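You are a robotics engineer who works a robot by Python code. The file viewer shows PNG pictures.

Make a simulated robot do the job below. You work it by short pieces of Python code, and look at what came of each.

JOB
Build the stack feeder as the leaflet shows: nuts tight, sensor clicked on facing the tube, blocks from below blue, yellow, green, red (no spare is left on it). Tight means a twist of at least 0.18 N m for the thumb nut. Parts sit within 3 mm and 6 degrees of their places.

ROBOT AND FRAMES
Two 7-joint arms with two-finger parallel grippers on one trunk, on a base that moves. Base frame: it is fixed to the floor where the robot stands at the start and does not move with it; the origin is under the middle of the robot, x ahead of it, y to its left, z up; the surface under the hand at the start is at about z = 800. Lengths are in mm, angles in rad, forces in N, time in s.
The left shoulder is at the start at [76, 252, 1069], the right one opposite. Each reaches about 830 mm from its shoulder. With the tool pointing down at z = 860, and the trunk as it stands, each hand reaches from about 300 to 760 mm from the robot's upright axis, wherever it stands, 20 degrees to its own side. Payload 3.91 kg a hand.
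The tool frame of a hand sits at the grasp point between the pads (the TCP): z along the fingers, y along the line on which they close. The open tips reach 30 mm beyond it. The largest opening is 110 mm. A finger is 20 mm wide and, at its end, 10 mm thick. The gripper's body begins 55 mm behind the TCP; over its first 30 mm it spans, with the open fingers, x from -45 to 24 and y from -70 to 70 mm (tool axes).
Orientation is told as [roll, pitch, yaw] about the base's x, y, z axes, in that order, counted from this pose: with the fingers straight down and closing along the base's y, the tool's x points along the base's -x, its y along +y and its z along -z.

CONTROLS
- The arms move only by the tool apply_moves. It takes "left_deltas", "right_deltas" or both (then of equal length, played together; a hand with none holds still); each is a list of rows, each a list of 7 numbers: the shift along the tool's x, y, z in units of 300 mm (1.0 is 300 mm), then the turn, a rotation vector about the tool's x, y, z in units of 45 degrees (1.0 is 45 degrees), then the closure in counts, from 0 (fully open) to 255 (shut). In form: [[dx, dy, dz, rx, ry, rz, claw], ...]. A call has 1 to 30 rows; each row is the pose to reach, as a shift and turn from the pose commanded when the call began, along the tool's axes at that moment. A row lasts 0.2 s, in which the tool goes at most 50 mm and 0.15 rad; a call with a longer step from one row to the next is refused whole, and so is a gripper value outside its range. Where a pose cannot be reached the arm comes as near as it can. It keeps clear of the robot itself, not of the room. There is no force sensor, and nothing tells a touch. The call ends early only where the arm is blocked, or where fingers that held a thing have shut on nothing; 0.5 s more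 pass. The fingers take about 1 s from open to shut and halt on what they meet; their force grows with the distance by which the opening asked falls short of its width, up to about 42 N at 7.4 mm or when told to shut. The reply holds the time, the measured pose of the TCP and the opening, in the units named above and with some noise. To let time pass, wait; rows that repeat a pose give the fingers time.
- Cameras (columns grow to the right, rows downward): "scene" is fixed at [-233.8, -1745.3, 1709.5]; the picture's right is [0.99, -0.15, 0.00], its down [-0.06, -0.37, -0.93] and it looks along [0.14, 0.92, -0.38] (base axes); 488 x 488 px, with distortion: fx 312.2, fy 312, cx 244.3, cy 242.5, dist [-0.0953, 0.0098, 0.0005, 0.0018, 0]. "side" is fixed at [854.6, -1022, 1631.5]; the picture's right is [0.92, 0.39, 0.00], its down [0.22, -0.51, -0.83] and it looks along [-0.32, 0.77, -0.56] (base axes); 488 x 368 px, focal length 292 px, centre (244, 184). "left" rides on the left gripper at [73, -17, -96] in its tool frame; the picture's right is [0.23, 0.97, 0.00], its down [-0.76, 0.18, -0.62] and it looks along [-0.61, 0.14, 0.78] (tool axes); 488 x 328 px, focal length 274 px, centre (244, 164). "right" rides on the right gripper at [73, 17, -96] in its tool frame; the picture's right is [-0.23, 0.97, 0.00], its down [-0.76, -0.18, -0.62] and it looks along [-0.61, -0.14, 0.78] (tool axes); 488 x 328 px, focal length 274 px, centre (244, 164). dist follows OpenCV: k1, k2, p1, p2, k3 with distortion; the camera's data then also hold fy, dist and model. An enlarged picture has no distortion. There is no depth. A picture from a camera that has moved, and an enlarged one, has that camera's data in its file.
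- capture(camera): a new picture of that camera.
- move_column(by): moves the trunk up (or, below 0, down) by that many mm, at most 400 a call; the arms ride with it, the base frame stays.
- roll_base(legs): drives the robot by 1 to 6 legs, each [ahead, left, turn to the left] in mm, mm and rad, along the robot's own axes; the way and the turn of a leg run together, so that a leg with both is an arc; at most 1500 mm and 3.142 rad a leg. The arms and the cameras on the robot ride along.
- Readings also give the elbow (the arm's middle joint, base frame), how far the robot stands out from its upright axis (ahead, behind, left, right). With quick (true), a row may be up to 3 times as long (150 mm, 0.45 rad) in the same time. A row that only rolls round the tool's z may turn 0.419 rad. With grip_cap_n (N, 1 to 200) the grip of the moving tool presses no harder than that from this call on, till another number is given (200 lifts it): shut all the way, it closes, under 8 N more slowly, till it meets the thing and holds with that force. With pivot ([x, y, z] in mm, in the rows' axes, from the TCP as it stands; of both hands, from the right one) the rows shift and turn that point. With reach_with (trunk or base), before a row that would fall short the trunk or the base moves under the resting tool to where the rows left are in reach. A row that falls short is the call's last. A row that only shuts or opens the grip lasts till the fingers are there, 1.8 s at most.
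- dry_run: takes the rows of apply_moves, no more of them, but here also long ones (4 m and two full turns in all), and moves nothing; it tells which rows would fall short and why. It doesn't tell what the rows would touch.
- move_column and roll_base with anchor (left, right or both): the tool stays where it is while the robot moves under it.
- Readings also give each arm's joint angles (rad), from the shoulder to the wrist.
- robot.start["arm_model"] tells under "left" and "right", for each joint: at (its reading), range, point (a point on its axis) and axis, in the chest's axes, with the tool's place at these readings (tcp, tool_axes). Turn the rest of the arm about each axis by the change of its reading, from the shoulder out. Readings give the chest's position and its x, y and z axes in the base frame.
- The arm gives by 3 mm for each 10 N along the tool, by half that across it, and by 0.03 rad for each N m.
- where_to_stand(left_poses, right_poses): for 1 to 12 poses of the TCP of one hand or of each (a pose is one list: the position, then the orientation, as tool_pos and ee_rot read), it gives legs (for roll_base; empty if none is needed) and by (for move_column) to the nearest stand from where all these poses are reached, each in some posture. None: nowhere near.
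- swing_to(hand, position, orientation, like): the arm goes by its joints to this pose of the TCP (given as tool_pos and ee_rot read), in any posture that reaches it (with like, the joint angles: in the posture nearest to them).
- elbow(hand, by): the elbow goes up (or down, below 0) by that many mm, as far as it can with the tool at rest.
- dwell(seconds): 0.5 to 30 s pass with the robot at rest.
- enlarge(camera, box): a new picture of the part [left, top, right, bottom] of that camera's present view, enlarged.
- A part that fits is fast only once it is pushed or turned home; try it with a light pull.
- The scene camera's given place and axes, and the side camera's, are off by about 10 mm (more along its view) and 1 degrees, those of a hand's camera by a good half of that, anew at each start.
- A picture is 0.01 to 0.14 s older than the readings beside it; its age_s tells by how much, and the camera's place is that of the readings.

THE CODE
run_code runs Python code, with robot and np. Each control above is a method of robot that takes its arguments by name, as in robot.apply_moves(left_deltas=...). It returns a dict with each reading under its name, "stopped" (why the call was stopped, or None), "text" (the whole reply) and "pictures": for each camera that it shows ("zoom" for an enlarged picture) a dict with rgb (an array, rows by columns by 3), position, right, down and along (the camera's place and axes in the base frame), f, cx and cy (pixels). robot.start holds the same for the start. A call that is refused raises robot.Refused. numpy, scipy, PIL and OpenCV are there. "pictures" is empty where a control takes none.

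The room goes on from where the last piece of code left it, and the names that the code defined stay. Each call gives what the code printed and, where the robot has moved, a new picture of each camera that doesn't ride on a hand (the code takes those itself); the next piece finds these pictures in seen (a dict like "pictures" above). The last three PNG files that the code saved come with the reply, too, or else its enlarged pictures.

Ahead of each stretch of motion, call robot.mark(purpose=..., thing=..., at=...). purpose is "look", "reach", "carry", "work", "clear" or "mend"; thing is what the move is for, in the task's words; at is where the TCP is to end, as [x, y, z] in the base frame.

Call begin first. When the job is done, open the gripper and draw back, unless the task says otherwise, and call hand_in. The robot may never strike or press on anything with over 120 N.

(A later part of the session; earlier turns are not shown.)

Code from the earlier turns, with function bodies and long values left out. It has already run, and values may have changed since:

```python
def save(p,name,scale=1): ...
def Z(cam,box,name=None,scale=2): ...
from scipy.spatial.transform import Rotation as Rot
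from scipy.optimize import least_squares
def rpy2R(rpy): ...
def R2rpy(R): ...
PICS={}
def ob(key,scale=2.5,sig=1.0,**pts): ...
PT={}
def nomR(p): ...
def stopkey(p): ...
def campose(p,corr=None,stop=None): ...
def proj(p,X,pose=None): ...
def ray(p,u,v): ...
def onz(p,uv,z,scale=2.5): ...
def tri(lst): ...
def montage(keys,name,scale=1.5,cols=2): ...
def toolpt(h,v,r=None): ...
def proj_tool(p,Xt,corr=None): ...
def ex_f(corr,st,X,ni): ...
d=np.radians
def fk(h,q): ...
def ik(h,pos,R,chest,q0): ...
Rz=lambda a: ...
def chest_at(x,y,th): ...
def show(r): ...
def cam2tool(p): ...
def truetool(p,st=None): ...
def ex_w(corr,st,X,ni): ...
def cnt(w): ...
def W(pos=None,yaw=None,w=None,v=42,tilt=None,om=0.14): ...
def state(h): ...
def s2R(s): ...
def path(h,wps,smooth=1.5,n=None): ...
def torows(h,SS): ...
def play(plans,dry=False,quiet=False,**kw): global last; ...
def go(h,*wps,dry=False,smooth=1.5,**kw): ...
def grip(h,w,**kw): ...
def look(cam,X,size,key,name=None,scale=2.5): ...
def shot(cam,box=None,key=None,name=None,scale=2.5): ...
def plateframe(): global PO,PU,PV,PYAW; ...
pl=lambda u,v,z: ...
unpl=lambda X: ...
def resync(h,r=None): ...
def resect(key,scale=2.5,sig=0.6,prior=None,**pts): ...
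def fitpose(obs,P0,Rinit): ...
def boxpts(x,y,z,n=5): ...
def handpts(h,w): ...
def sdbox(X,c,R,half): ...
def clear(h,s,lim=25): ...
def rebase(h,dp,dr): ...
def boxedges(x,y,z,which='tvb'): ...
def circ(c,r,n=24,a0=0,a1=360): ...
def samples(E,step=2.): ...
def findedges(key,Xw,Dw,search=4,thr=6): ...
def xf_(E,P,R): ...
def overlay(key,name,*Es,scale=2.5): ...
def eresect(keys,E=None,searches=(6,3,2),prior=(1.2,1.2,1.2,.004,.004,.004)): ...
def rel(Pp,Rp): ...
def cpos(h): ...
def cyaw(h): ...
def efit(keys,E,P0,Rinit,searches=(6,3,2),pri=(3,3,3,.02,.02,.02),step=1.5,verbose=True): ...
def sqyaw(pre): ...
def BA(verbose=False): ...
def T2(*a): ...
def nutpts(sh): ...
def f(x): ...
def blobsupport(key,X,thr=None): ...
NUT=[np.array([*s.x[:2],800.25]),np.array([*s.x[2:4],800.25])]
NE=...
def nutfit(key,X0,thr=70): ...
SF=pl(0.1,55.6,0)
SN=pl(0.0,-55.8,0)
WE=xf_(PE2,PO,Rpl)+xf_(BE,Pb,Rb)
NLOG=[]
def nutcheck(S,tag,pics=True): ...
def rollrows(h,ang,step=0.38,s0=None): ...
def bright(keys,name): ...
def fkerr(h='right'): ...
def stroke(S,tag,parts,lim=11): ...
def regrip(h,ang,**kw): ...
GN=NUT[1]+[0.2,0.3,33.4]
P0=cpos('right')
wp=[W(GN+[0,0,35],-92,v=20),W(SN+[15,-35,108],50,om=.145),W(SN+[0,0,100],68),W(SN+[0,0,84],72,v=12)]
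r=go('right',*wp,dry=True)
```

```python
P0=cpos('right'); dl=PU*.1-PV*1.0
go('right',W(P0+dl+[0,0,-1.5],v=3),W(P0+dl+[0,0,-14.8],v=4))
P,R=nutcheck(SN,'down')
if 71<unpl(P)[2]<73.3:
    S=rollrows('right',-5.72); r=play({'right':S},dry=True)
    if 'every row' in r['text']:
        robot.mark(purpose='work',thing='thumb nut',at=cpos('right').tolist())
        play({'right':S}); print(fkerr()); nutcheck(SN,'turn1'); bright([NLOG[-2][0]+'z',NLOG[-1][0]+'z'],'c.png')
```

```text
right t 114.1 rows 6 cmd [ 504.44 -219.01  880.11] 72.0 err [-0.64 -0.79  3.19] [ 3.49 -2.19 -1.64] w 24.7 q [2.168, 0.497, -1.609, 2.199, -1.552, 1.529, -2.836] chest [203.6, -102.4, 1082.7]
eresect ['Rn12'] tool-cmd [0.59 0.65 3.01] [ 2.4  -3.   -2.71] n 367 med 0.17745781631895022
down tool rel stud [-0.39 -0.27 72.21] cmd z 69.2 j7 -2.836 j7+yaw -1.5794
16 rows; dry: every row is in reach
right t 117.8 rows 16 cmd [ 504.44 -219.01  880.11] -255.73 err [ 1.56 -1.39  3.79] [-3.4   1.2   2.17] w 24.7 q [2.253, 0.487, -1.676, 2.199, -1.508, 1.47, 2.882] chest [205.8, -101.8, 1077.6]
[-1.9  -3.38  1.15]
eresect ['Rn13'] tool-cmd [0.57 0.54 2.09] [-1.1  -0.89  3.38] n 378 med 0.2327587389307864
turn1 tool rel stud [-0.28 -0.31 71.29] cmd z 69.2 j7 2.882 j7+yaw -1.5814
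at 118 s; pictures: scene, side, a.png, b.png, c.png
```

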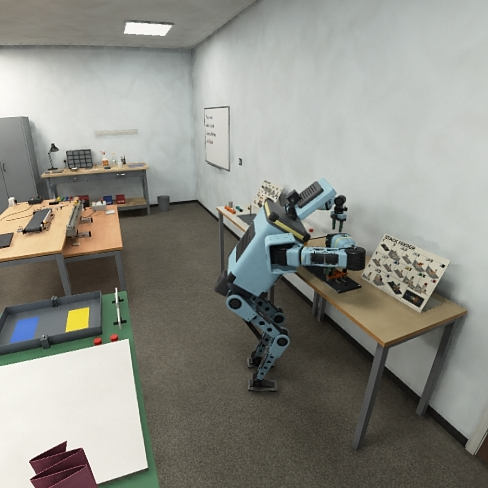

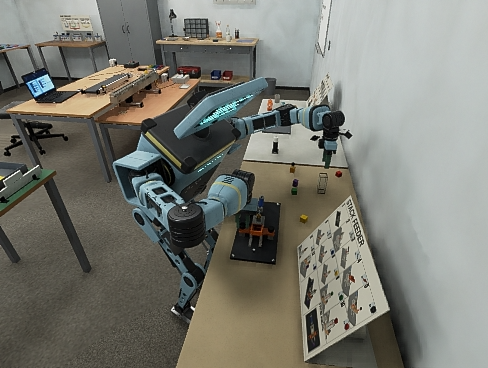

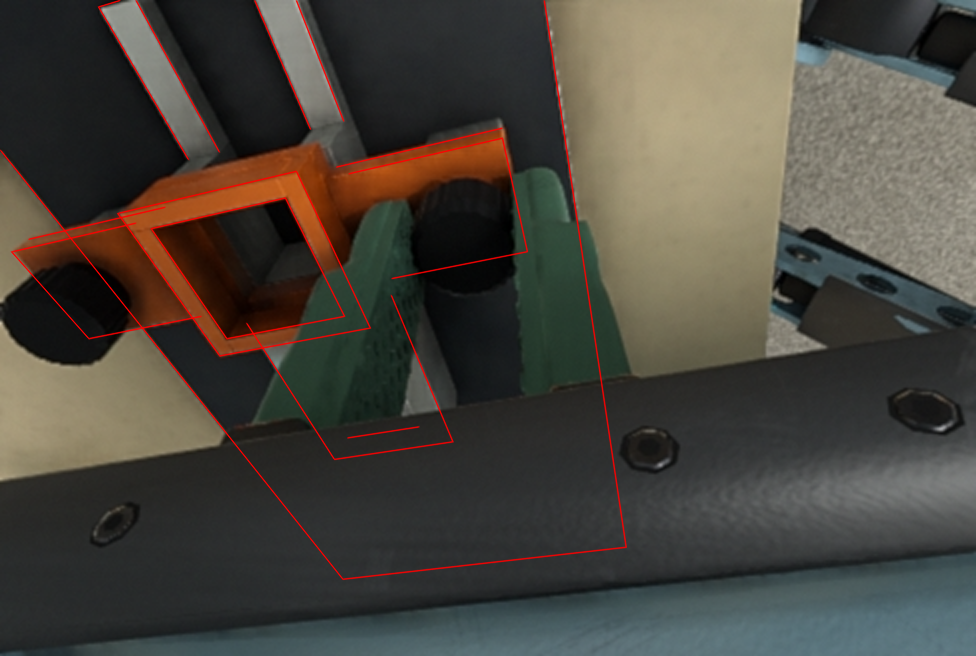

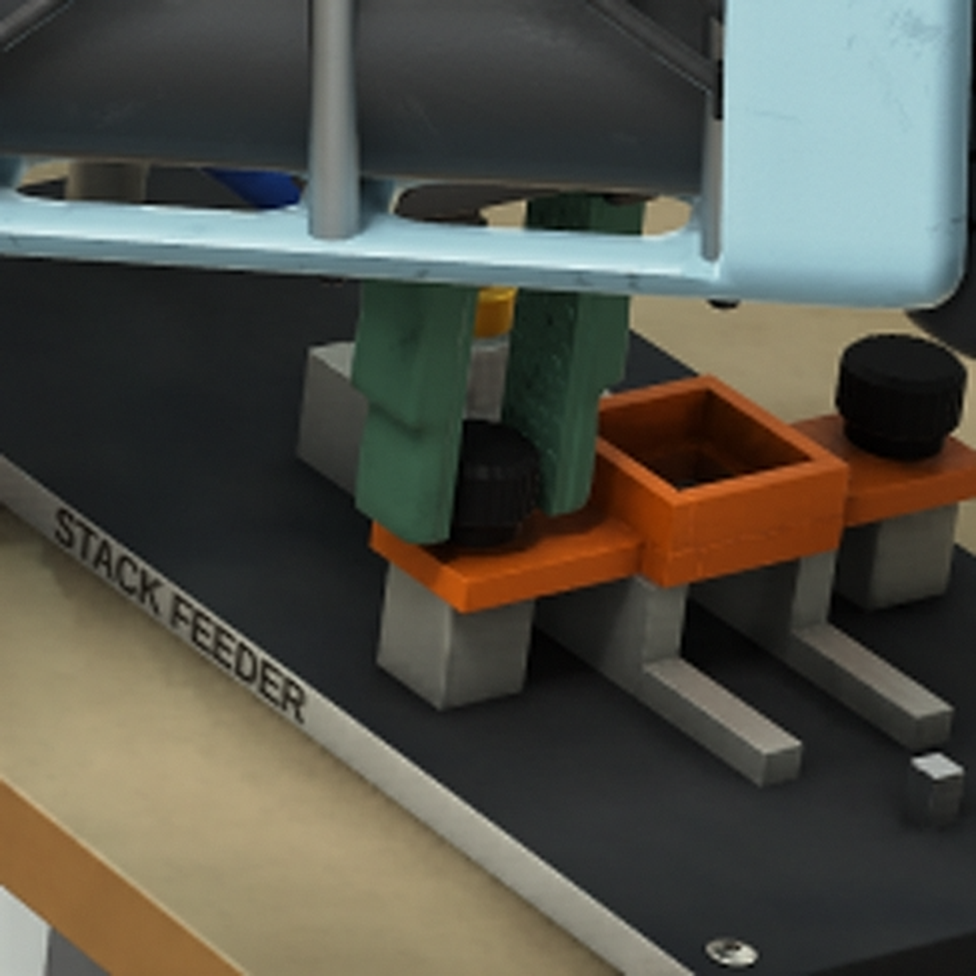

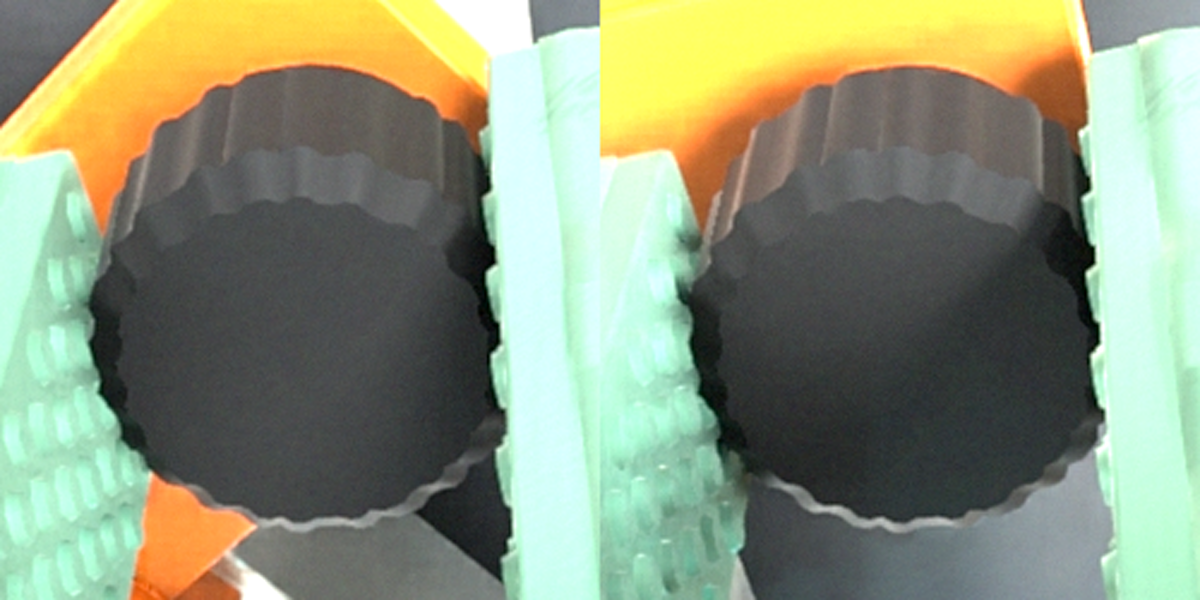

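```python
for i in (2,3):
    regrip('right',5.72); nutcheck(SN,'regrip')
    play({'right':rollrows('right',-5.72)}); e=fkerr(); print('  fk lag',e); nutcheck(SN,'turn%d'%i); bright([NLOG[-2][0]+'z',NLOG[-1][0]+'z'],'t%d.png'%i)
    if e[2]>10: break
```

```text
right t 122.1 rows 16 cmd [ 504.44 -219.01  880.11] 72.0 err [ 0.26 -1.69  0.29] [2.83 2.24 1.37] w 24.7 q [2.187, 0.496, -1.623, 2.199, -1.539, 1.518, -2.838] chest [206.0, -101.6, 1079.2]
eresect ['Rn14'] tool-cmd [ 0.37  0.09 -0.07] [-3.26  0.72  0.54] n 365 med 0.18988312942762187
regrip tool rel stud [ 0.11 -0.62 69.13] cmd z 69.2 j7 -2.838 j7+yaw -1.5814
right t 125.7 rows 16 cmd [ 504.44 -219.01  880.11] -255.73 err [ 0.66 -1.89  0.19] [-3.64  2.18 -4.83] w 24.7 q [2.225, 0.487, -1.686, 2.196, -1.534, 1.466, 2.883] chest [205.9, -102.8, 1083.7]
  fk lag [-2.09  4.   -1.12]
eresect ['Rn15'] tool-cmd [ 0.83 -0.2  -0.9 ] [-3.26  0.23 -2.5 ] n 385 med 0.2466831545123379
turn2 tool rel stud [ 0.5  -0.25 68.3 ] cmd z 69.2 j7 2.883 j7+yaw -1.5804
right t 130.1 rows 16 cmd [ 504.44 -219.01  880.11] 72.0 err [ 0.66 -1.29  0.19] [1.88 2.55 2.36] w 24.7 q [2.175, 0.496, -1.616, 2.199, -1.546, 1.525, -2.84] chest [206.4, -103.1, 1080.6]
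eresect ['Rn16'] tool-cmd [0.39 0.13 0.47] [-2.88  0.94  1.52] n 365 med 0.1874570048657597
regrip tool rel stud [ 0.07 -0.59 69.67] cmd z 69.2 j7 -2.84 j7+yaw -1.5834
right t 134.3 rows 16 cmd [ 504.44 -219.01  880.11] -255.73 err [ 1.16 -1.69 -0.41] [-2.91 -0.74  3.18] w 24.6 q [2.238, 0.487, -1.684, 2.197, -1.525, 1.466, 2.882] chest [206.5, -103.1, 1081.0]
  fk lag [-2.26 -0.99  0.1 ]
eresect ['Rn17'] tool-cmd [ 0.8  -0.08 -0.39] [-3.46 -1.98  1.53] n 380 med 0.24256184321191235
turn3 tool rel stud [ 0.37 -0.24 68.81] cmd z 69.2 j7 2.882 j7+yaw -1.5814
at 134 s; pictures: scene, side, b.png, c.png, t3.png
```

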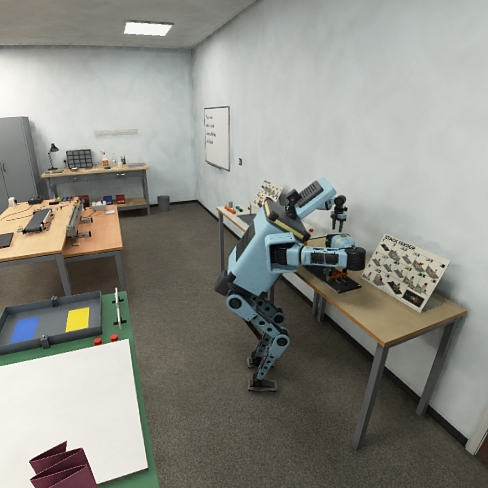

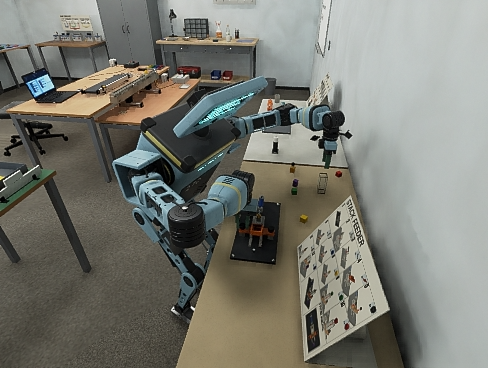

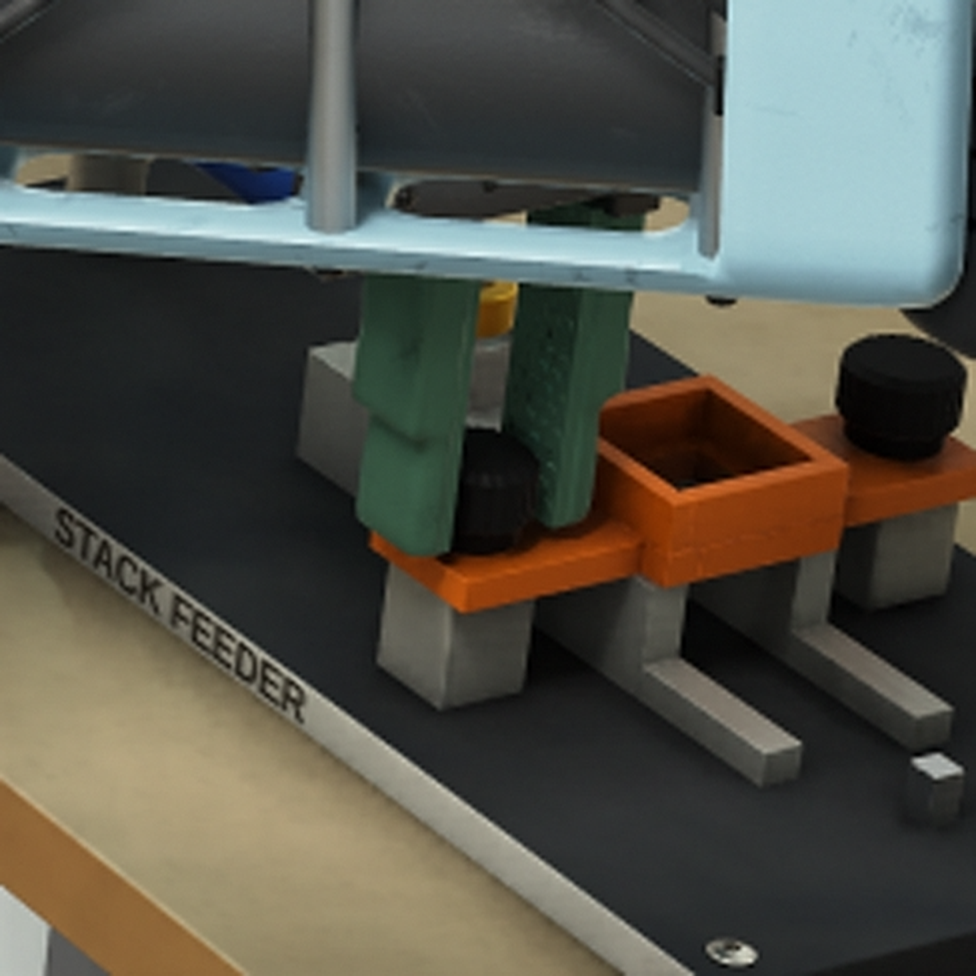

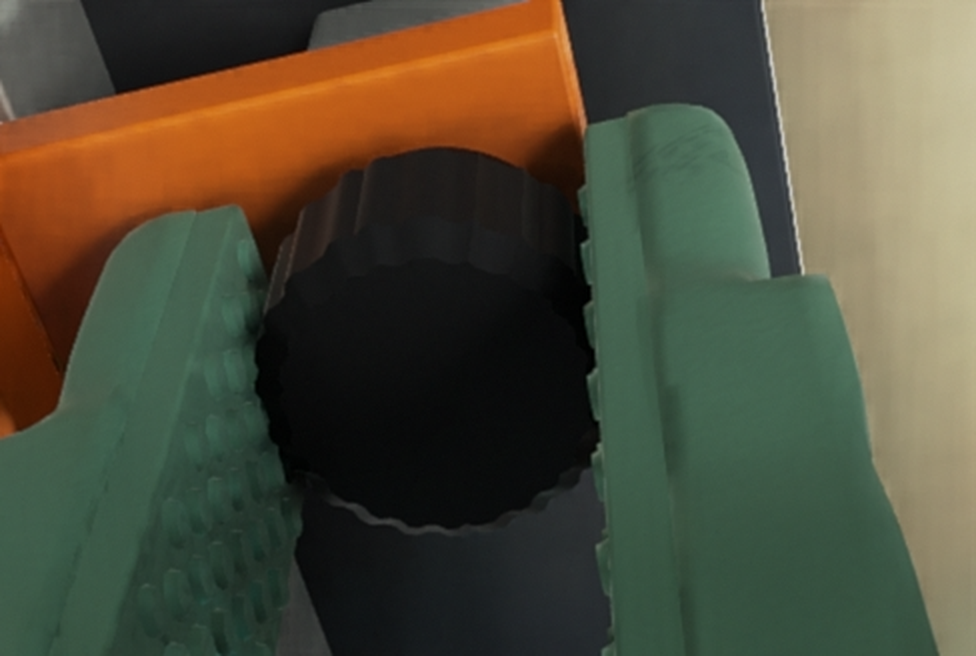

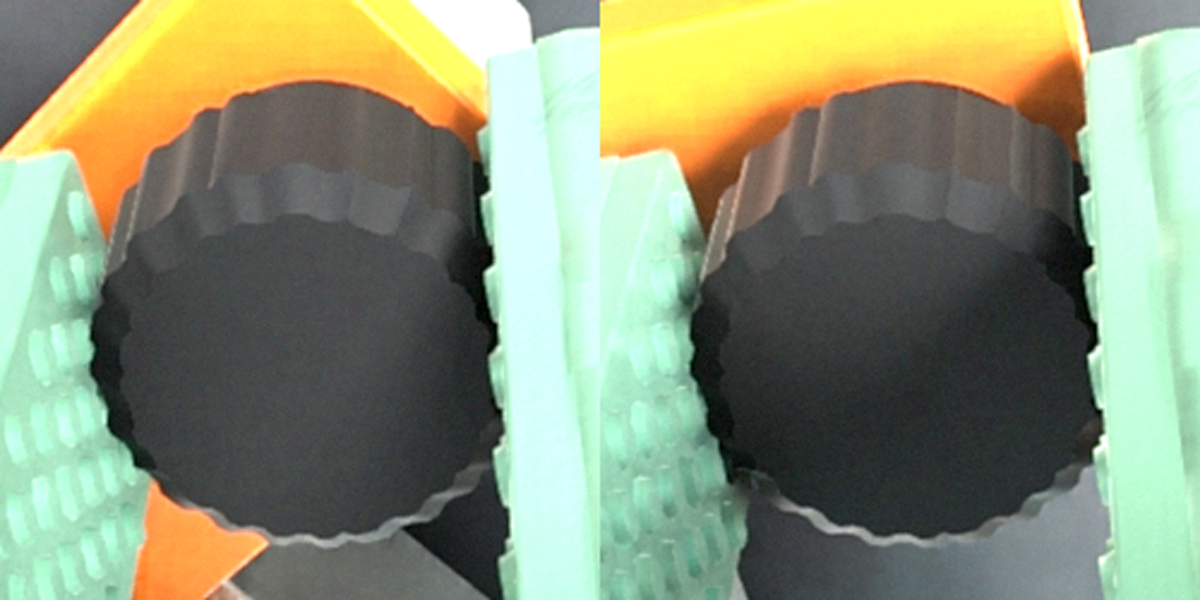

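```python
regrip('right',3.2); nutcheck(SN,'regrip'); print(fkerr())
play({'right':rollrows('right',-2.5,0.32)}); e=fkerr(); print('  fk lag',e); nutcheck(SN,'turn4'); bright([NLOG[-2][0]+'z',NLOG[-1][0]+'z'],'c.png')
```

```text
right t 138.0 rows 10 cmd [ 504.44 -219.01  880.11] -72.39 err [ 0.76 -2.49  2.39] [-0.04 -3.16  4.36] w 24.6 q [2.206, 0.496, -1.63, 2.203, -1.534, 1.511, -0.318] chest [205.9, -102.5, 1076.4]
eresect ['Rn18'] tool-cmd [ 1.26 -0.13  1.44] [-1.4  -3.8   4.81] n 308 med 0.20802470652820118
regrip tool rel stud [ 0.54  0.19 70.64] cmd z 69.2 j7 -0.318 j7+yaw -1.5814
[ 1.08 -9.41  2.27]
right t 140.1 rows 8 cmd [ 504.44 -219.01  880.11] -215.62 err [ 0.46 -0.19  0.69] [ 5.    0.15 18.17] w 24.3 q [2.203, 0.492, -1.667, 2.199, -1.543, 1.477, 2.164] chest [204.8, -101.2, 1085.7]
  fk lag [ 5.62  5.92 18.34]
eresect ['Rn19'] tool-cmd [0.04 0.95 0.88] [ 5.11  2.06 19.37] n 330 med 0.22730928559124625
turn4 tool rel stud [-0.81 -0.73 70.08] cmd z 69.2 j7 2.164 j7+yaw -1.5994
at 140 s; pictures: scene, side, a.png, b.png, c.png
```

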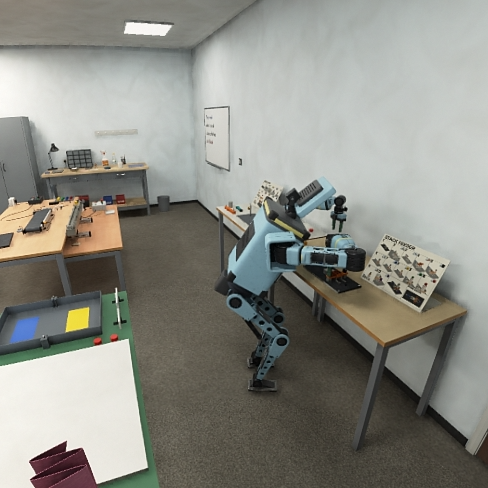

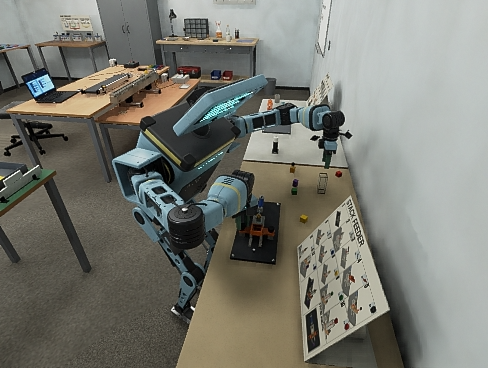

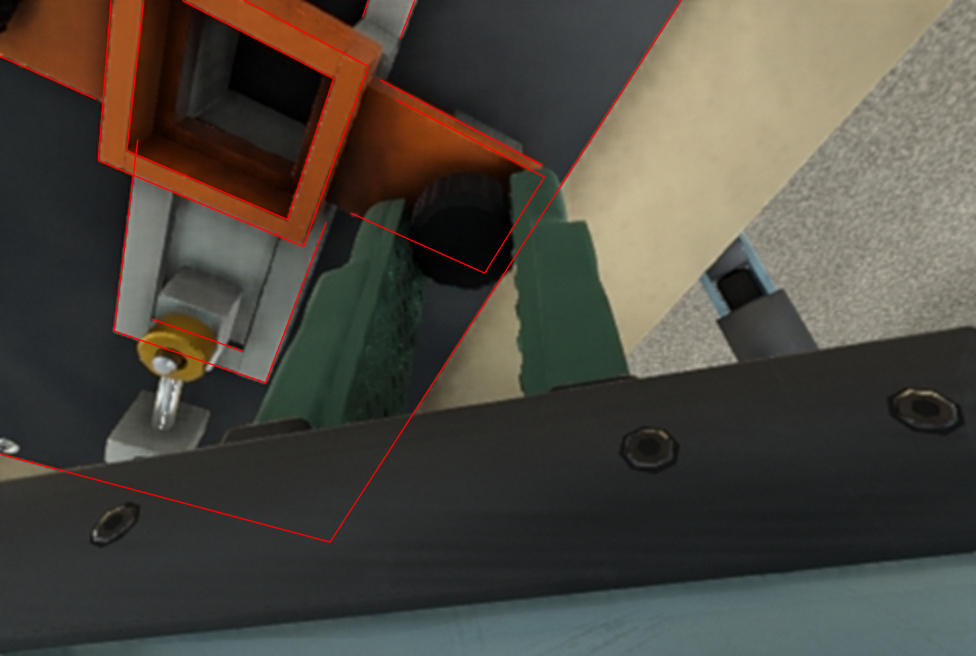

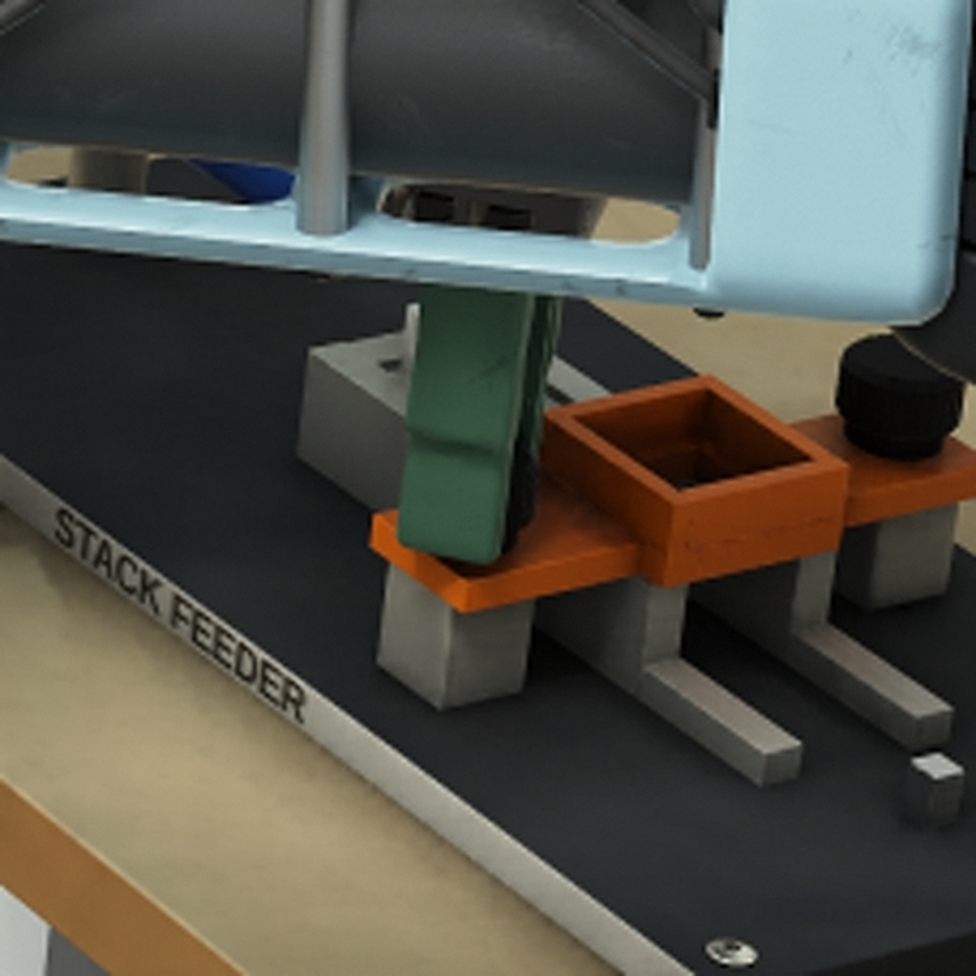

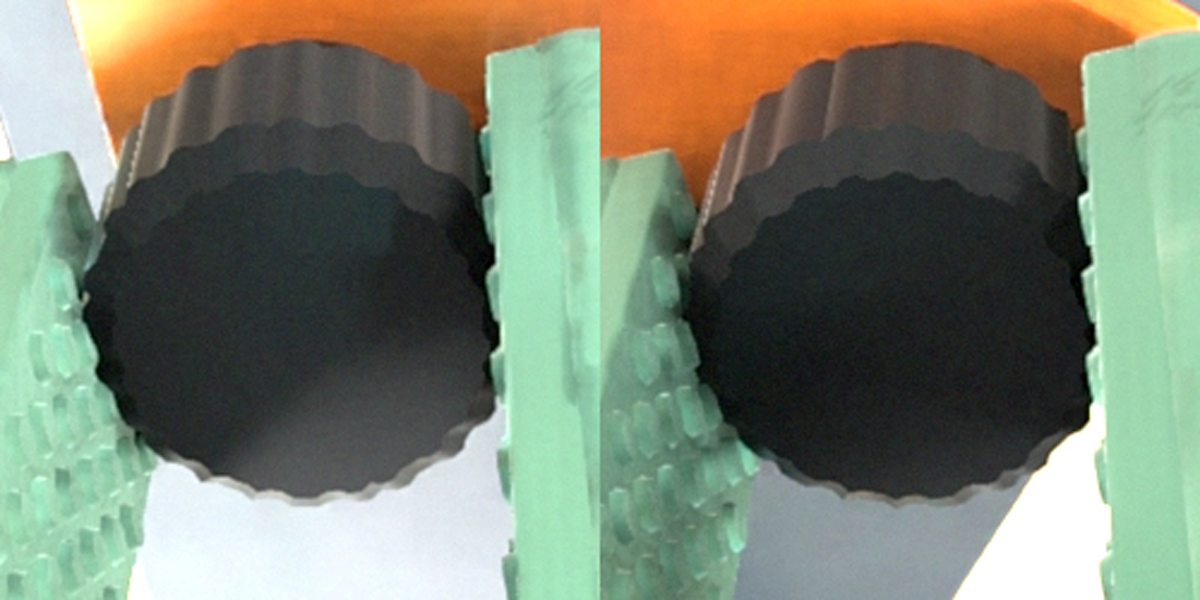

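```python
robot.mark(purpose='clear',thing='thumb nut',at=[520,-520,960])
grip('right',36); print(fkerr()); nutcheck(SN,'released',False)
print('spring back',Rot.from_matrix(NLOG[-1][3]@NLOG[-2][3].T).as_rotvec()*1000)
TUBE=np.mean([PT[n] for n in('t_mm','t_mp','t_pp','t_pm')],0); print(TUBE,sqyaw('t'),[np.linalg.norm(PT['t_'+a]-PT['t_'+b]) for a,b in(('mm','mp'),('mp','pp'),('pp','pm'),('pm','mm'))])
GT=TUBE+[0.2,0.35,30-32]
pL=path('left',[W(GT,sqyaw('t')-180,v=12)])
pR=path('right',[W(cpos('right')+[0,0,35],v=20),W([520,-520,960],-170,60)],n=len(pL))
r=play({'left':pL,'right':pR},dry=True)
if 'every row' in r['text']:
    robot.mark(purpose='reach',thing='tube',at=GT.tolist())
    play({'left':pL,'right':pR})
    shot('left',None,'L16'); look('side',TUBE-[0,0,40],62,'S30'); look('side',pl(0,0,40),62,'S31')
    TE=boxedges((-17.6,17.6),(-17.6,17.6),(0,100.5))
    Pt=np.array([*TUBE[:2],799.3]); Rt=Rz(d(sqyaw('t')))
    overlay('L16','a.png',[],xf_(TE,Pt,Rt)); overlay('S30','b.png',[],xf_(TE,Pt,Rt)); overlay('S31','c.png',WE,xf_(NE,SF+[0,0,35.8],np.eye(3))+xf_(NE,SN+[0,0,35.8],np.eye(3)))
```

```text
right t 140.7 rows 1 cmd [ 504.44 -219.01  880.11] -215.62 err [ 0.36 -1.29  1.19] [-1.63  1.17 -0.82] w 36.3 q [2.204, 0.49, -1.669, 2.196, -1.541, 1.484, 2.182] chest [204.7, -101.7, 1085.7]
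[-3.25  7.98 -0.95]
eresect ['Rn20'] tool-cmd [ 0.39 -0.72  0.72] [-2.58  2.16  0.06] n 315 med 0.21784033099475056
released tool rel stud [ 0.9  -0.8  69.92] cmd z 69.2 j7 2.182 j7+yaw -1.5814
spring back [ -7.71   0.07 -19.3 ]
[734.92 222.37 899.57] 18.871354045418972 [np.float64(35.21135606939884), np.float64(34.231858287039195), np.float64(34.917419606861635), np.float64(35.003324002937624)]
11 rows; dry: every row is in reach
left t 143.4 rows 11 cmd [735.12 222.72 897.57] -161.13 err [ 0.98 -2.02 -0.77] [-2.84 -0.97 -1.77] w 54.7 q [2.091, 1.07, -1.496, 1.621, 1.56, -1.62, -2.122] chest [204.8, -101.6, 1086.0]
right t 143.4 rows 11 cmd [ 520. -520.  960.] -170.0 err [-0.2 -3.5 -1.5] [-0.69  3.94 -1.94] w 60.1 q [2.26, 1.293, -1.496, 2.058, -1.436, 1.742, 0.461] chest [204.8, -101.6, 1086.0]
at 143 s; pictures: scene, side, a.png, b.png, c.png
```

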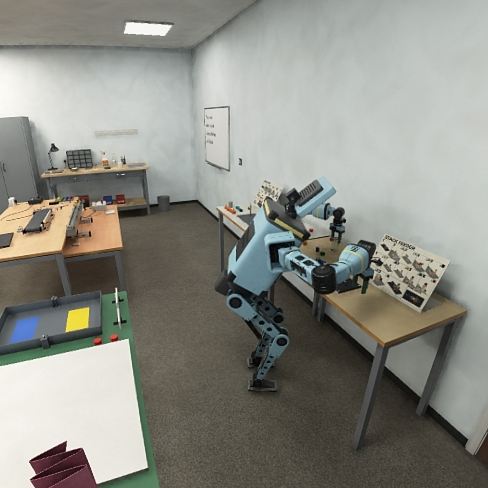

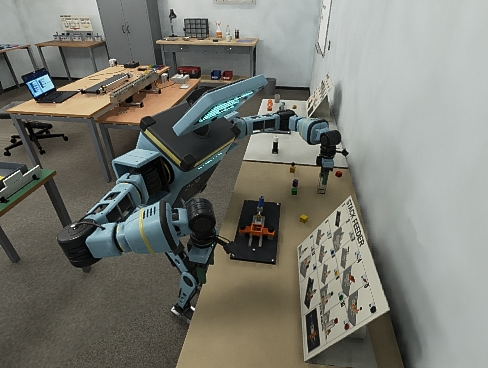

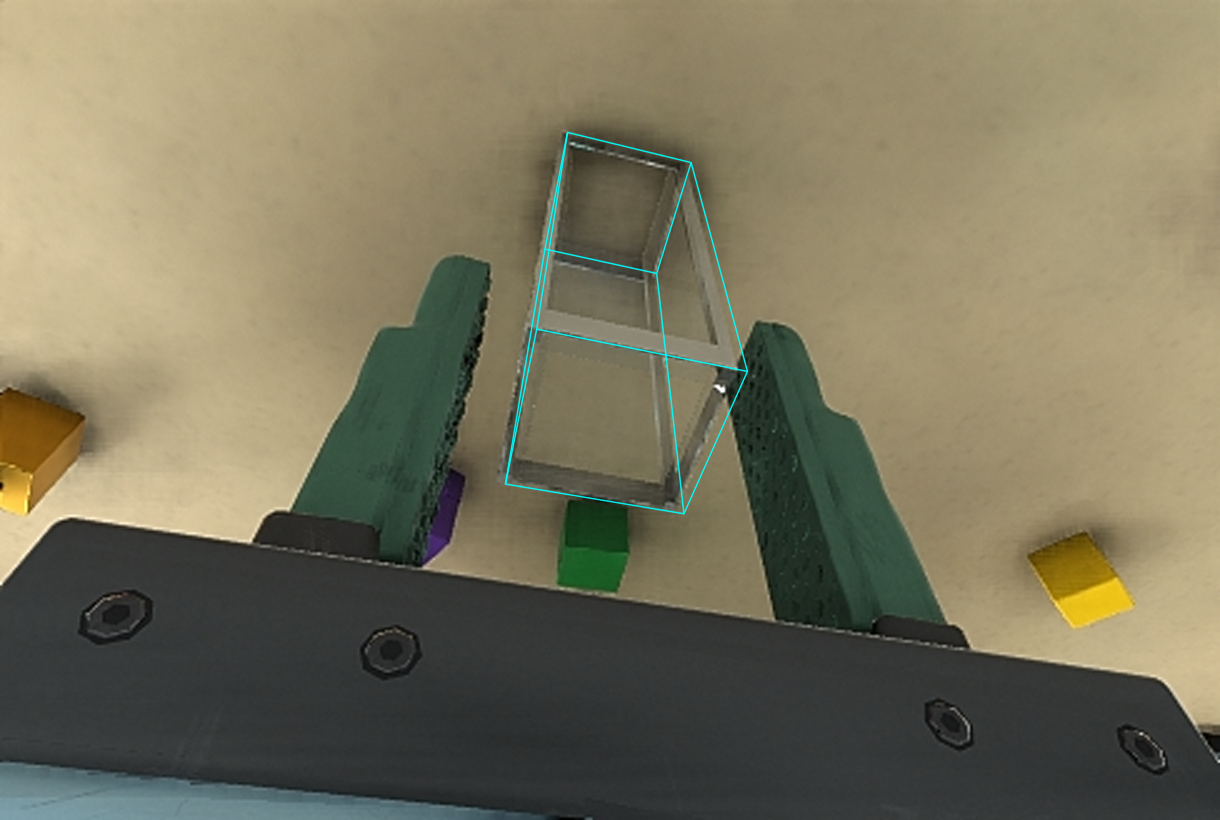

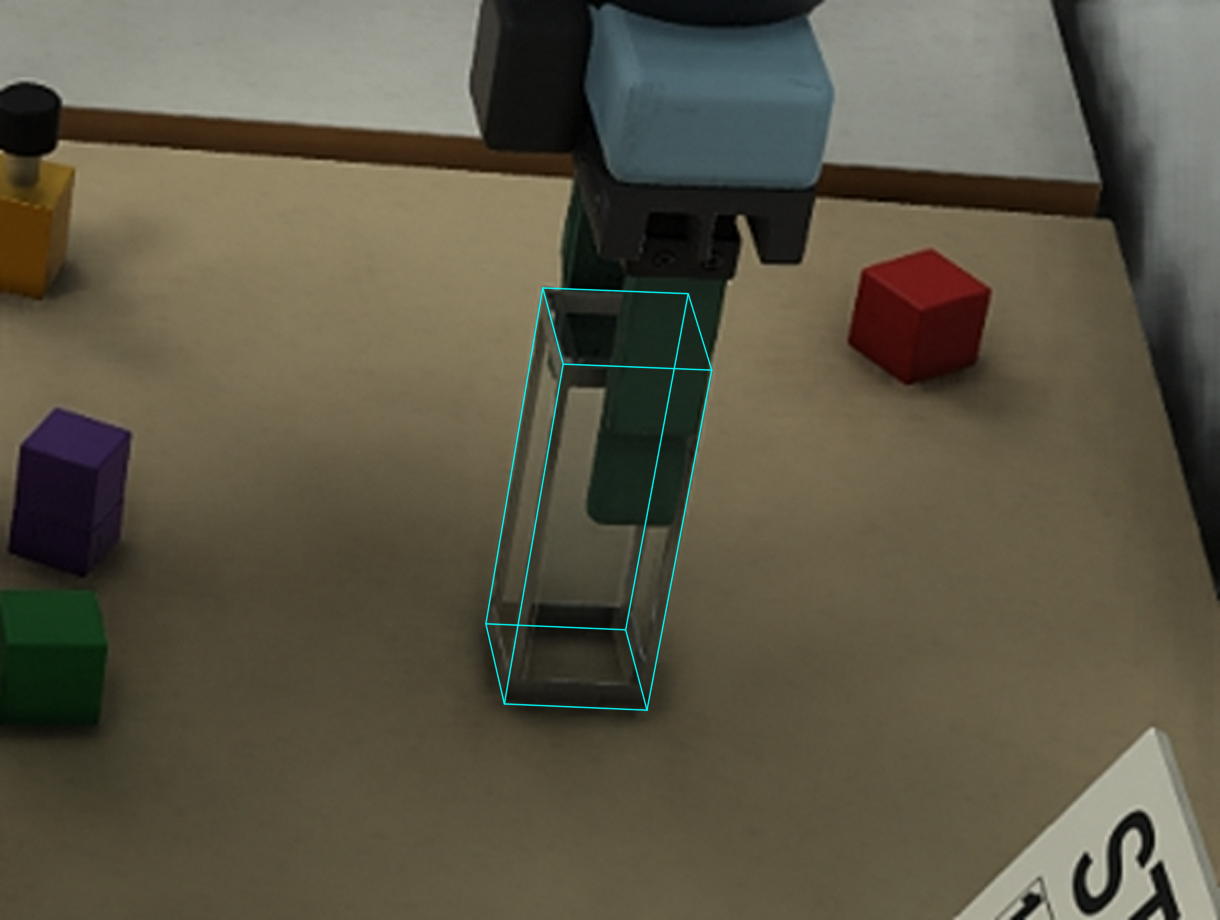

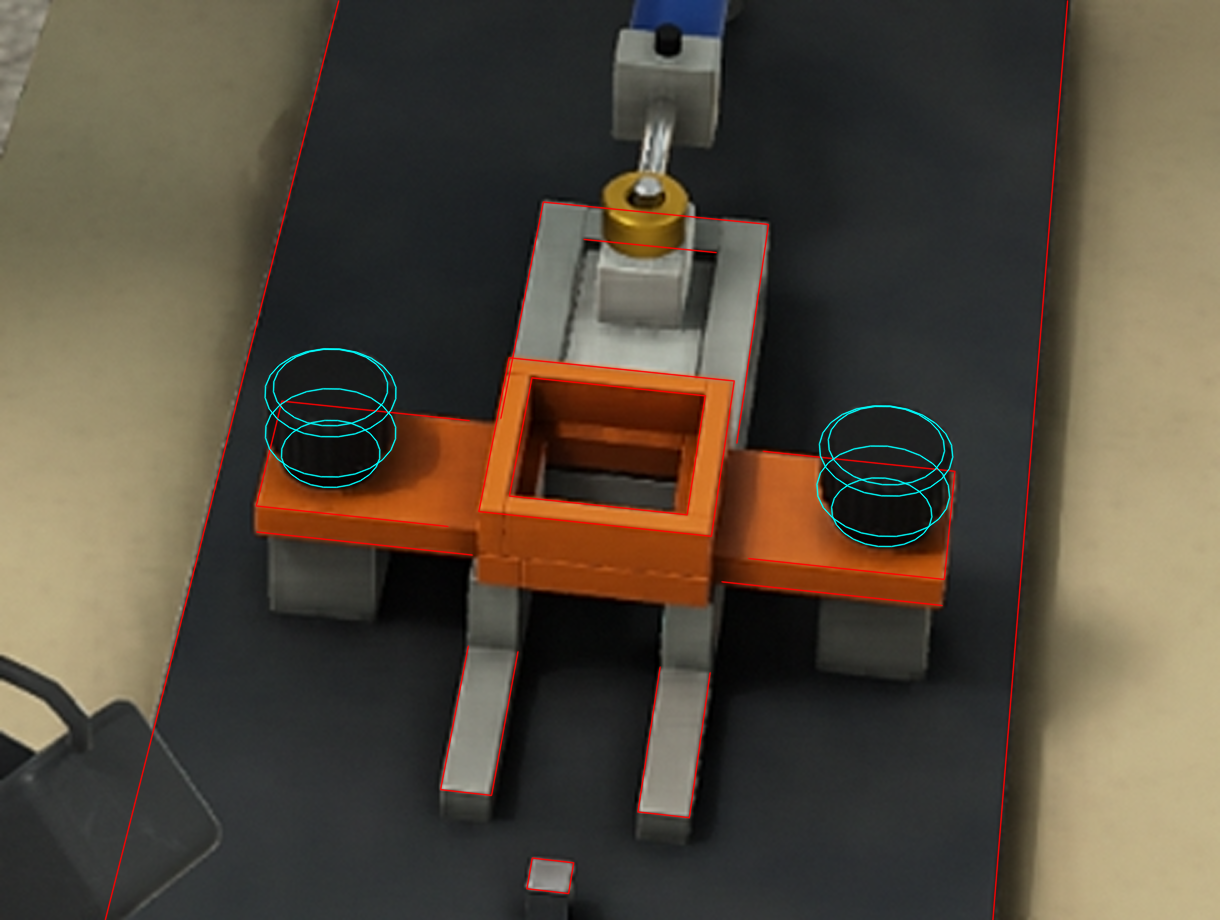

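```python
grip('left',0,grip_cap_n=30)
shot('left',None,'L17')
TT=pl(0.3,0.45,34.5+98.3)
wp=[W(GT+[0,0,45],v=22),W([700,130,995],v=36),W(TT+[0,0,50],PYAW-180,v=38),W(TT+[0,0,15.5],v=14)]
r=go('left',*wp,W(TT),dry=True)
if 'every row' in r['text']:
    robot.mark(purpose='carry',thing='tube',at=TT.tolist())
    go('left',*wp)
    shot('left',None,'L18'); look('left',pl(0,0,48),110,'L18z','a.png'); look('side',pl(0,0,60),40,'S32','b.png')
    eresect(['L18'],WE)
    P7,R7=truetool('L17'); P,R=truetool('L18'); Ptt=P+R@R7.T@(Pt-P7); Rtt=R@R7.T@Rt; print(unpl(Ptt),np.degrees(Rot.from_matrix(Rtt@Rz(d(PYAW)).T).as_rotvec()))
    overlay('L18','c.png',WE,xf_(TE,Ptt,Rtt))
```

```text
left t 144.7 rows 1 cmd [735.12 222.72 897.57] -161.13 err [ 0.88 -2.12 -0.57] [-2.84 -0.97 -1.77] w 34.5 q [2.091, 1.07, -1.496, 1.621, 1.56, -1.62, -2.122] chest [204.0, -102.0, 1085.9]
20 rows; dry: every row is in reach
left t 148.9 rows 19 cmd [ 559.93 -204.93  959.21] -165.56 err [-0.23  0.33  0.09] [ 2.41  2.68 -1.46] w 34.5 q [2.258, 0.096, -1.497, 1.691, 1.723, -1.642, -1.147] chest [204.0, -102.0, 1085.7]
eresect ['L18'] tool-cmd [ 0.69  0.8  -0.46] [ 3.33  3.59 -0.24] n 598 med 0.1728042691051405
[-0.44  0.76 49.57] [ 0.19  0.21 -0.01]
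at 149 s; pictures: scene, side, a.png, b.png, c.png
```

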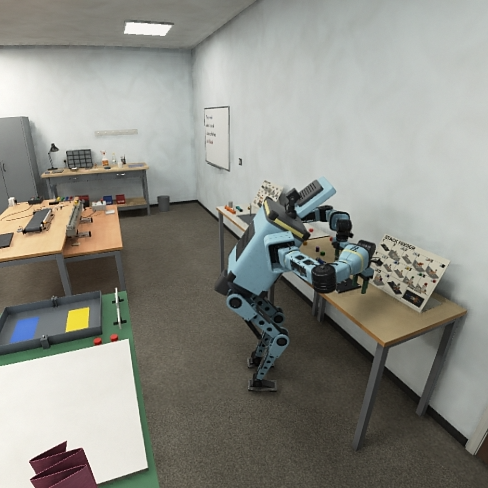

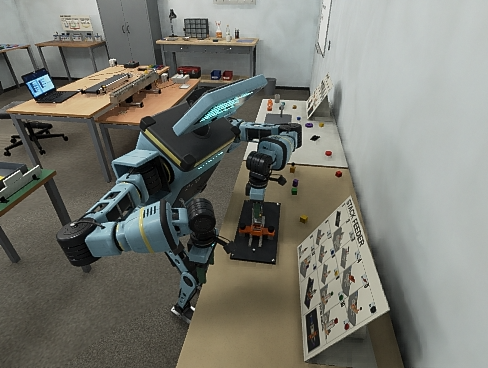

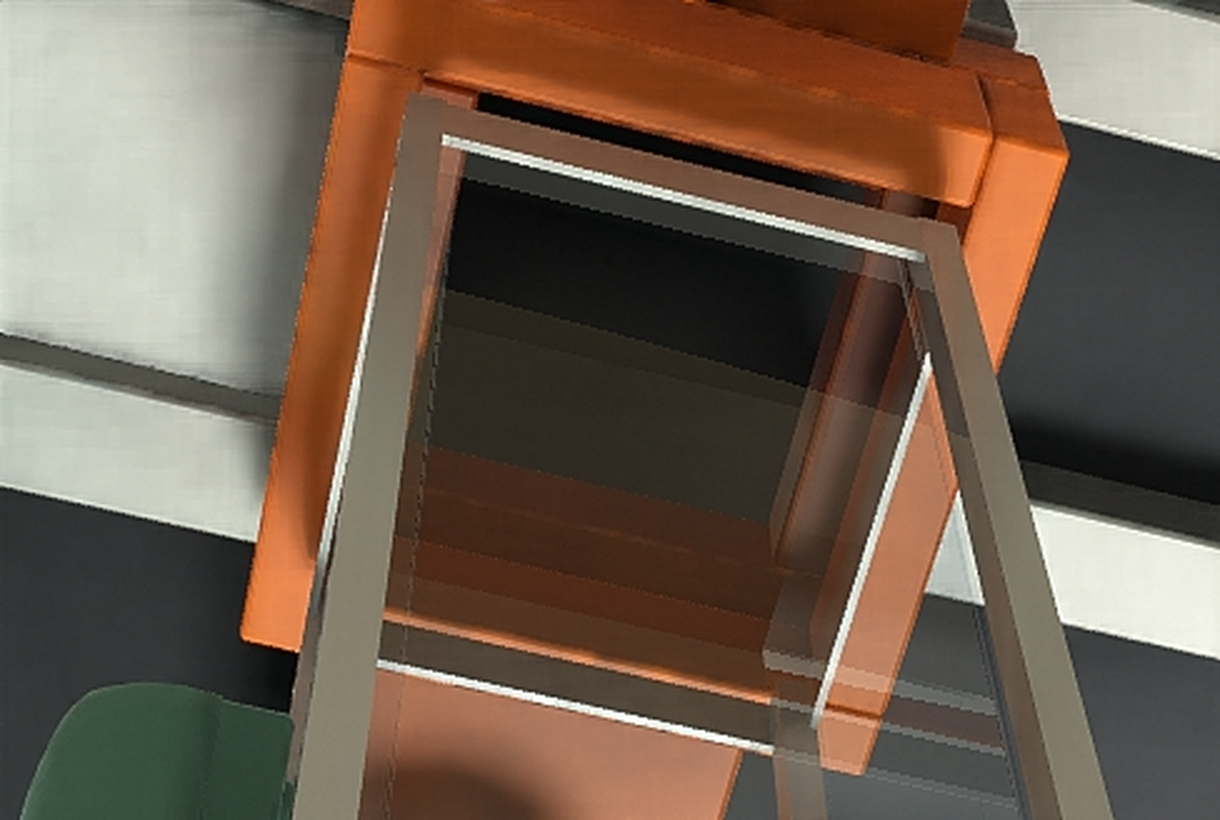

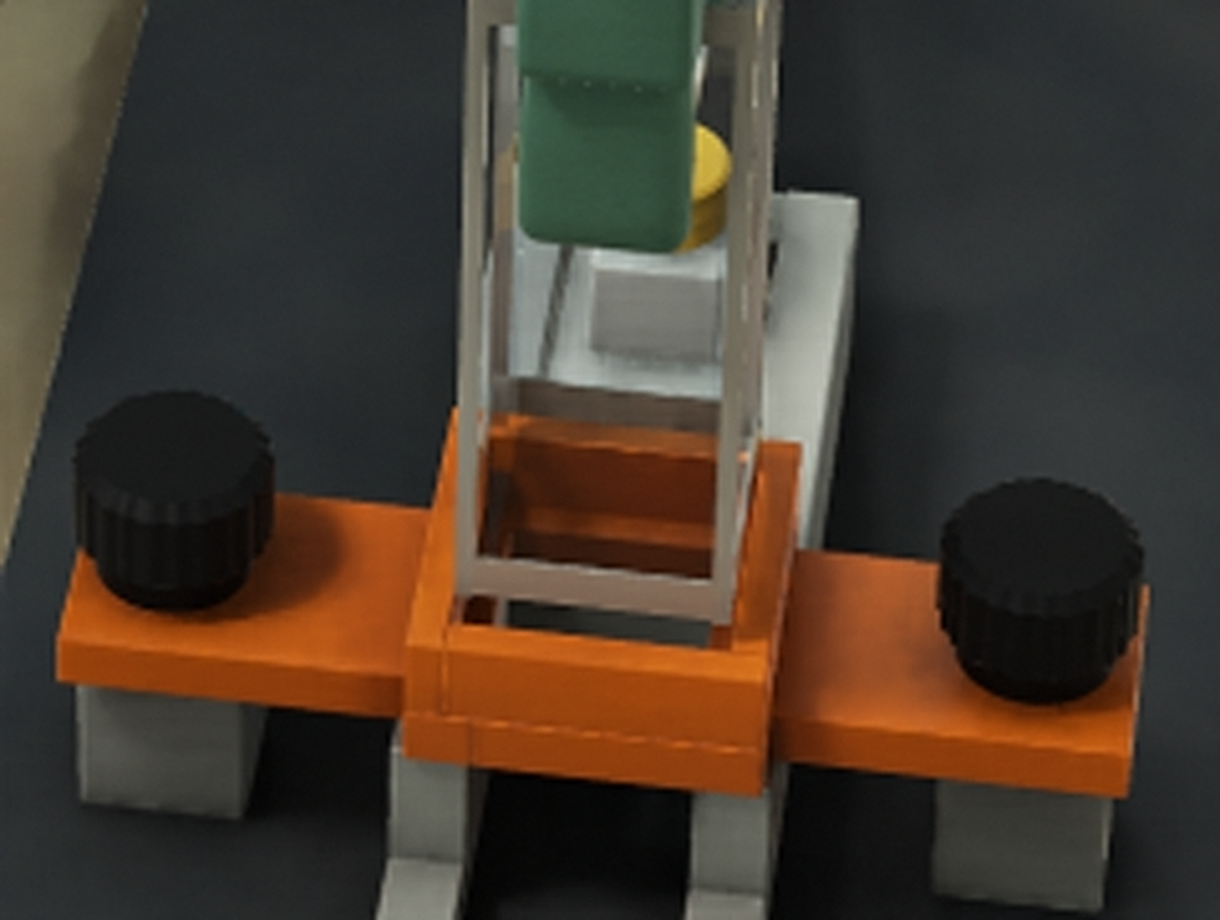

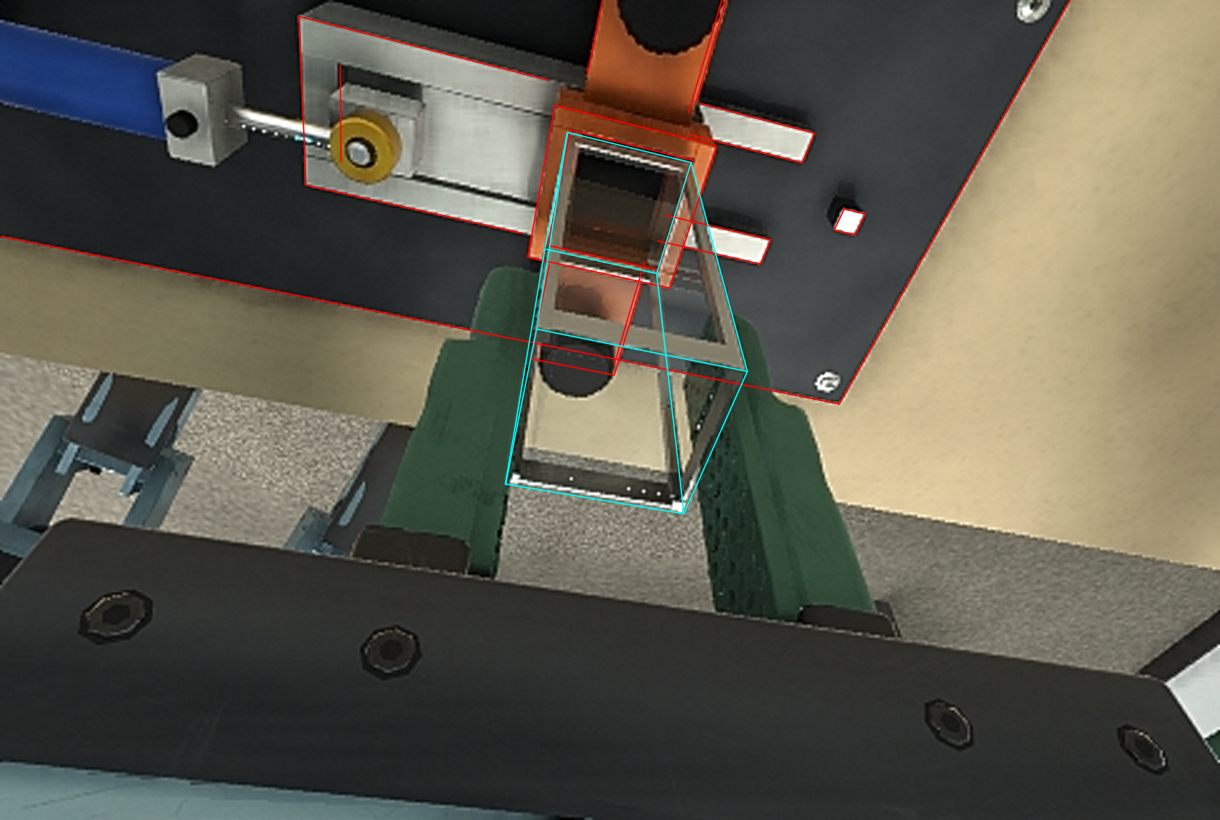

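```python
def sqfit(obs,x0,fixz=None):
    def f(x):
        Rr=Rz(x[4]); r=[proj(k,pl(*(np.array([x[0],x[1],x[2]])+Rr@[a*x[3],b*x[3],0])))-np.array(uv)/2.5 for k,(a,b),uv in obs]
        return np.concatenate(r+([[(x[2]-fixz)*5]] if fixz else []))
    s=least_squares(f,x0); print('u,v,z,half',s.x[:4],'yaw',np.degrees(s.x[4]).round(2),'rms',np.sqrt(np.mean(s.fun**2)).round(2)); return s.x
xt=sqfit([('L18z',(-1,1),(409,93)),('L18z',(1,1),(957,225)),('S32',(1,-1),(456,594)),('S32',(1,1),(728,624))],[0,0,50,17.4,0])
xs_=sqfit([('L18z',(-1,1),(422,73)),('L18z',(1,1),(975,208)),('S32',(1,-1),(449,623)),('S32',(1,1),(730,653))],[0,0,46,17.6,0])
print(xs_-xt)
overlay('L18z','a.png',WE,xf_(TE,Ptt,Rtt)); overlay('S32','b.png',WE,xf_(TE,Ptt,Rtt))
```

```text
u,v,z,half [-0.56  0.59 49.92 17.56] yaw -0.08 rms 0.76
u,v,z,half [ 0.47  0.41 46.38 18.01] yaw -0.05 rms 0.43
[ 1.03 -0.18 -3.54  0.45  0.  ]
at 149 s; pictures: a.png, b.png
```

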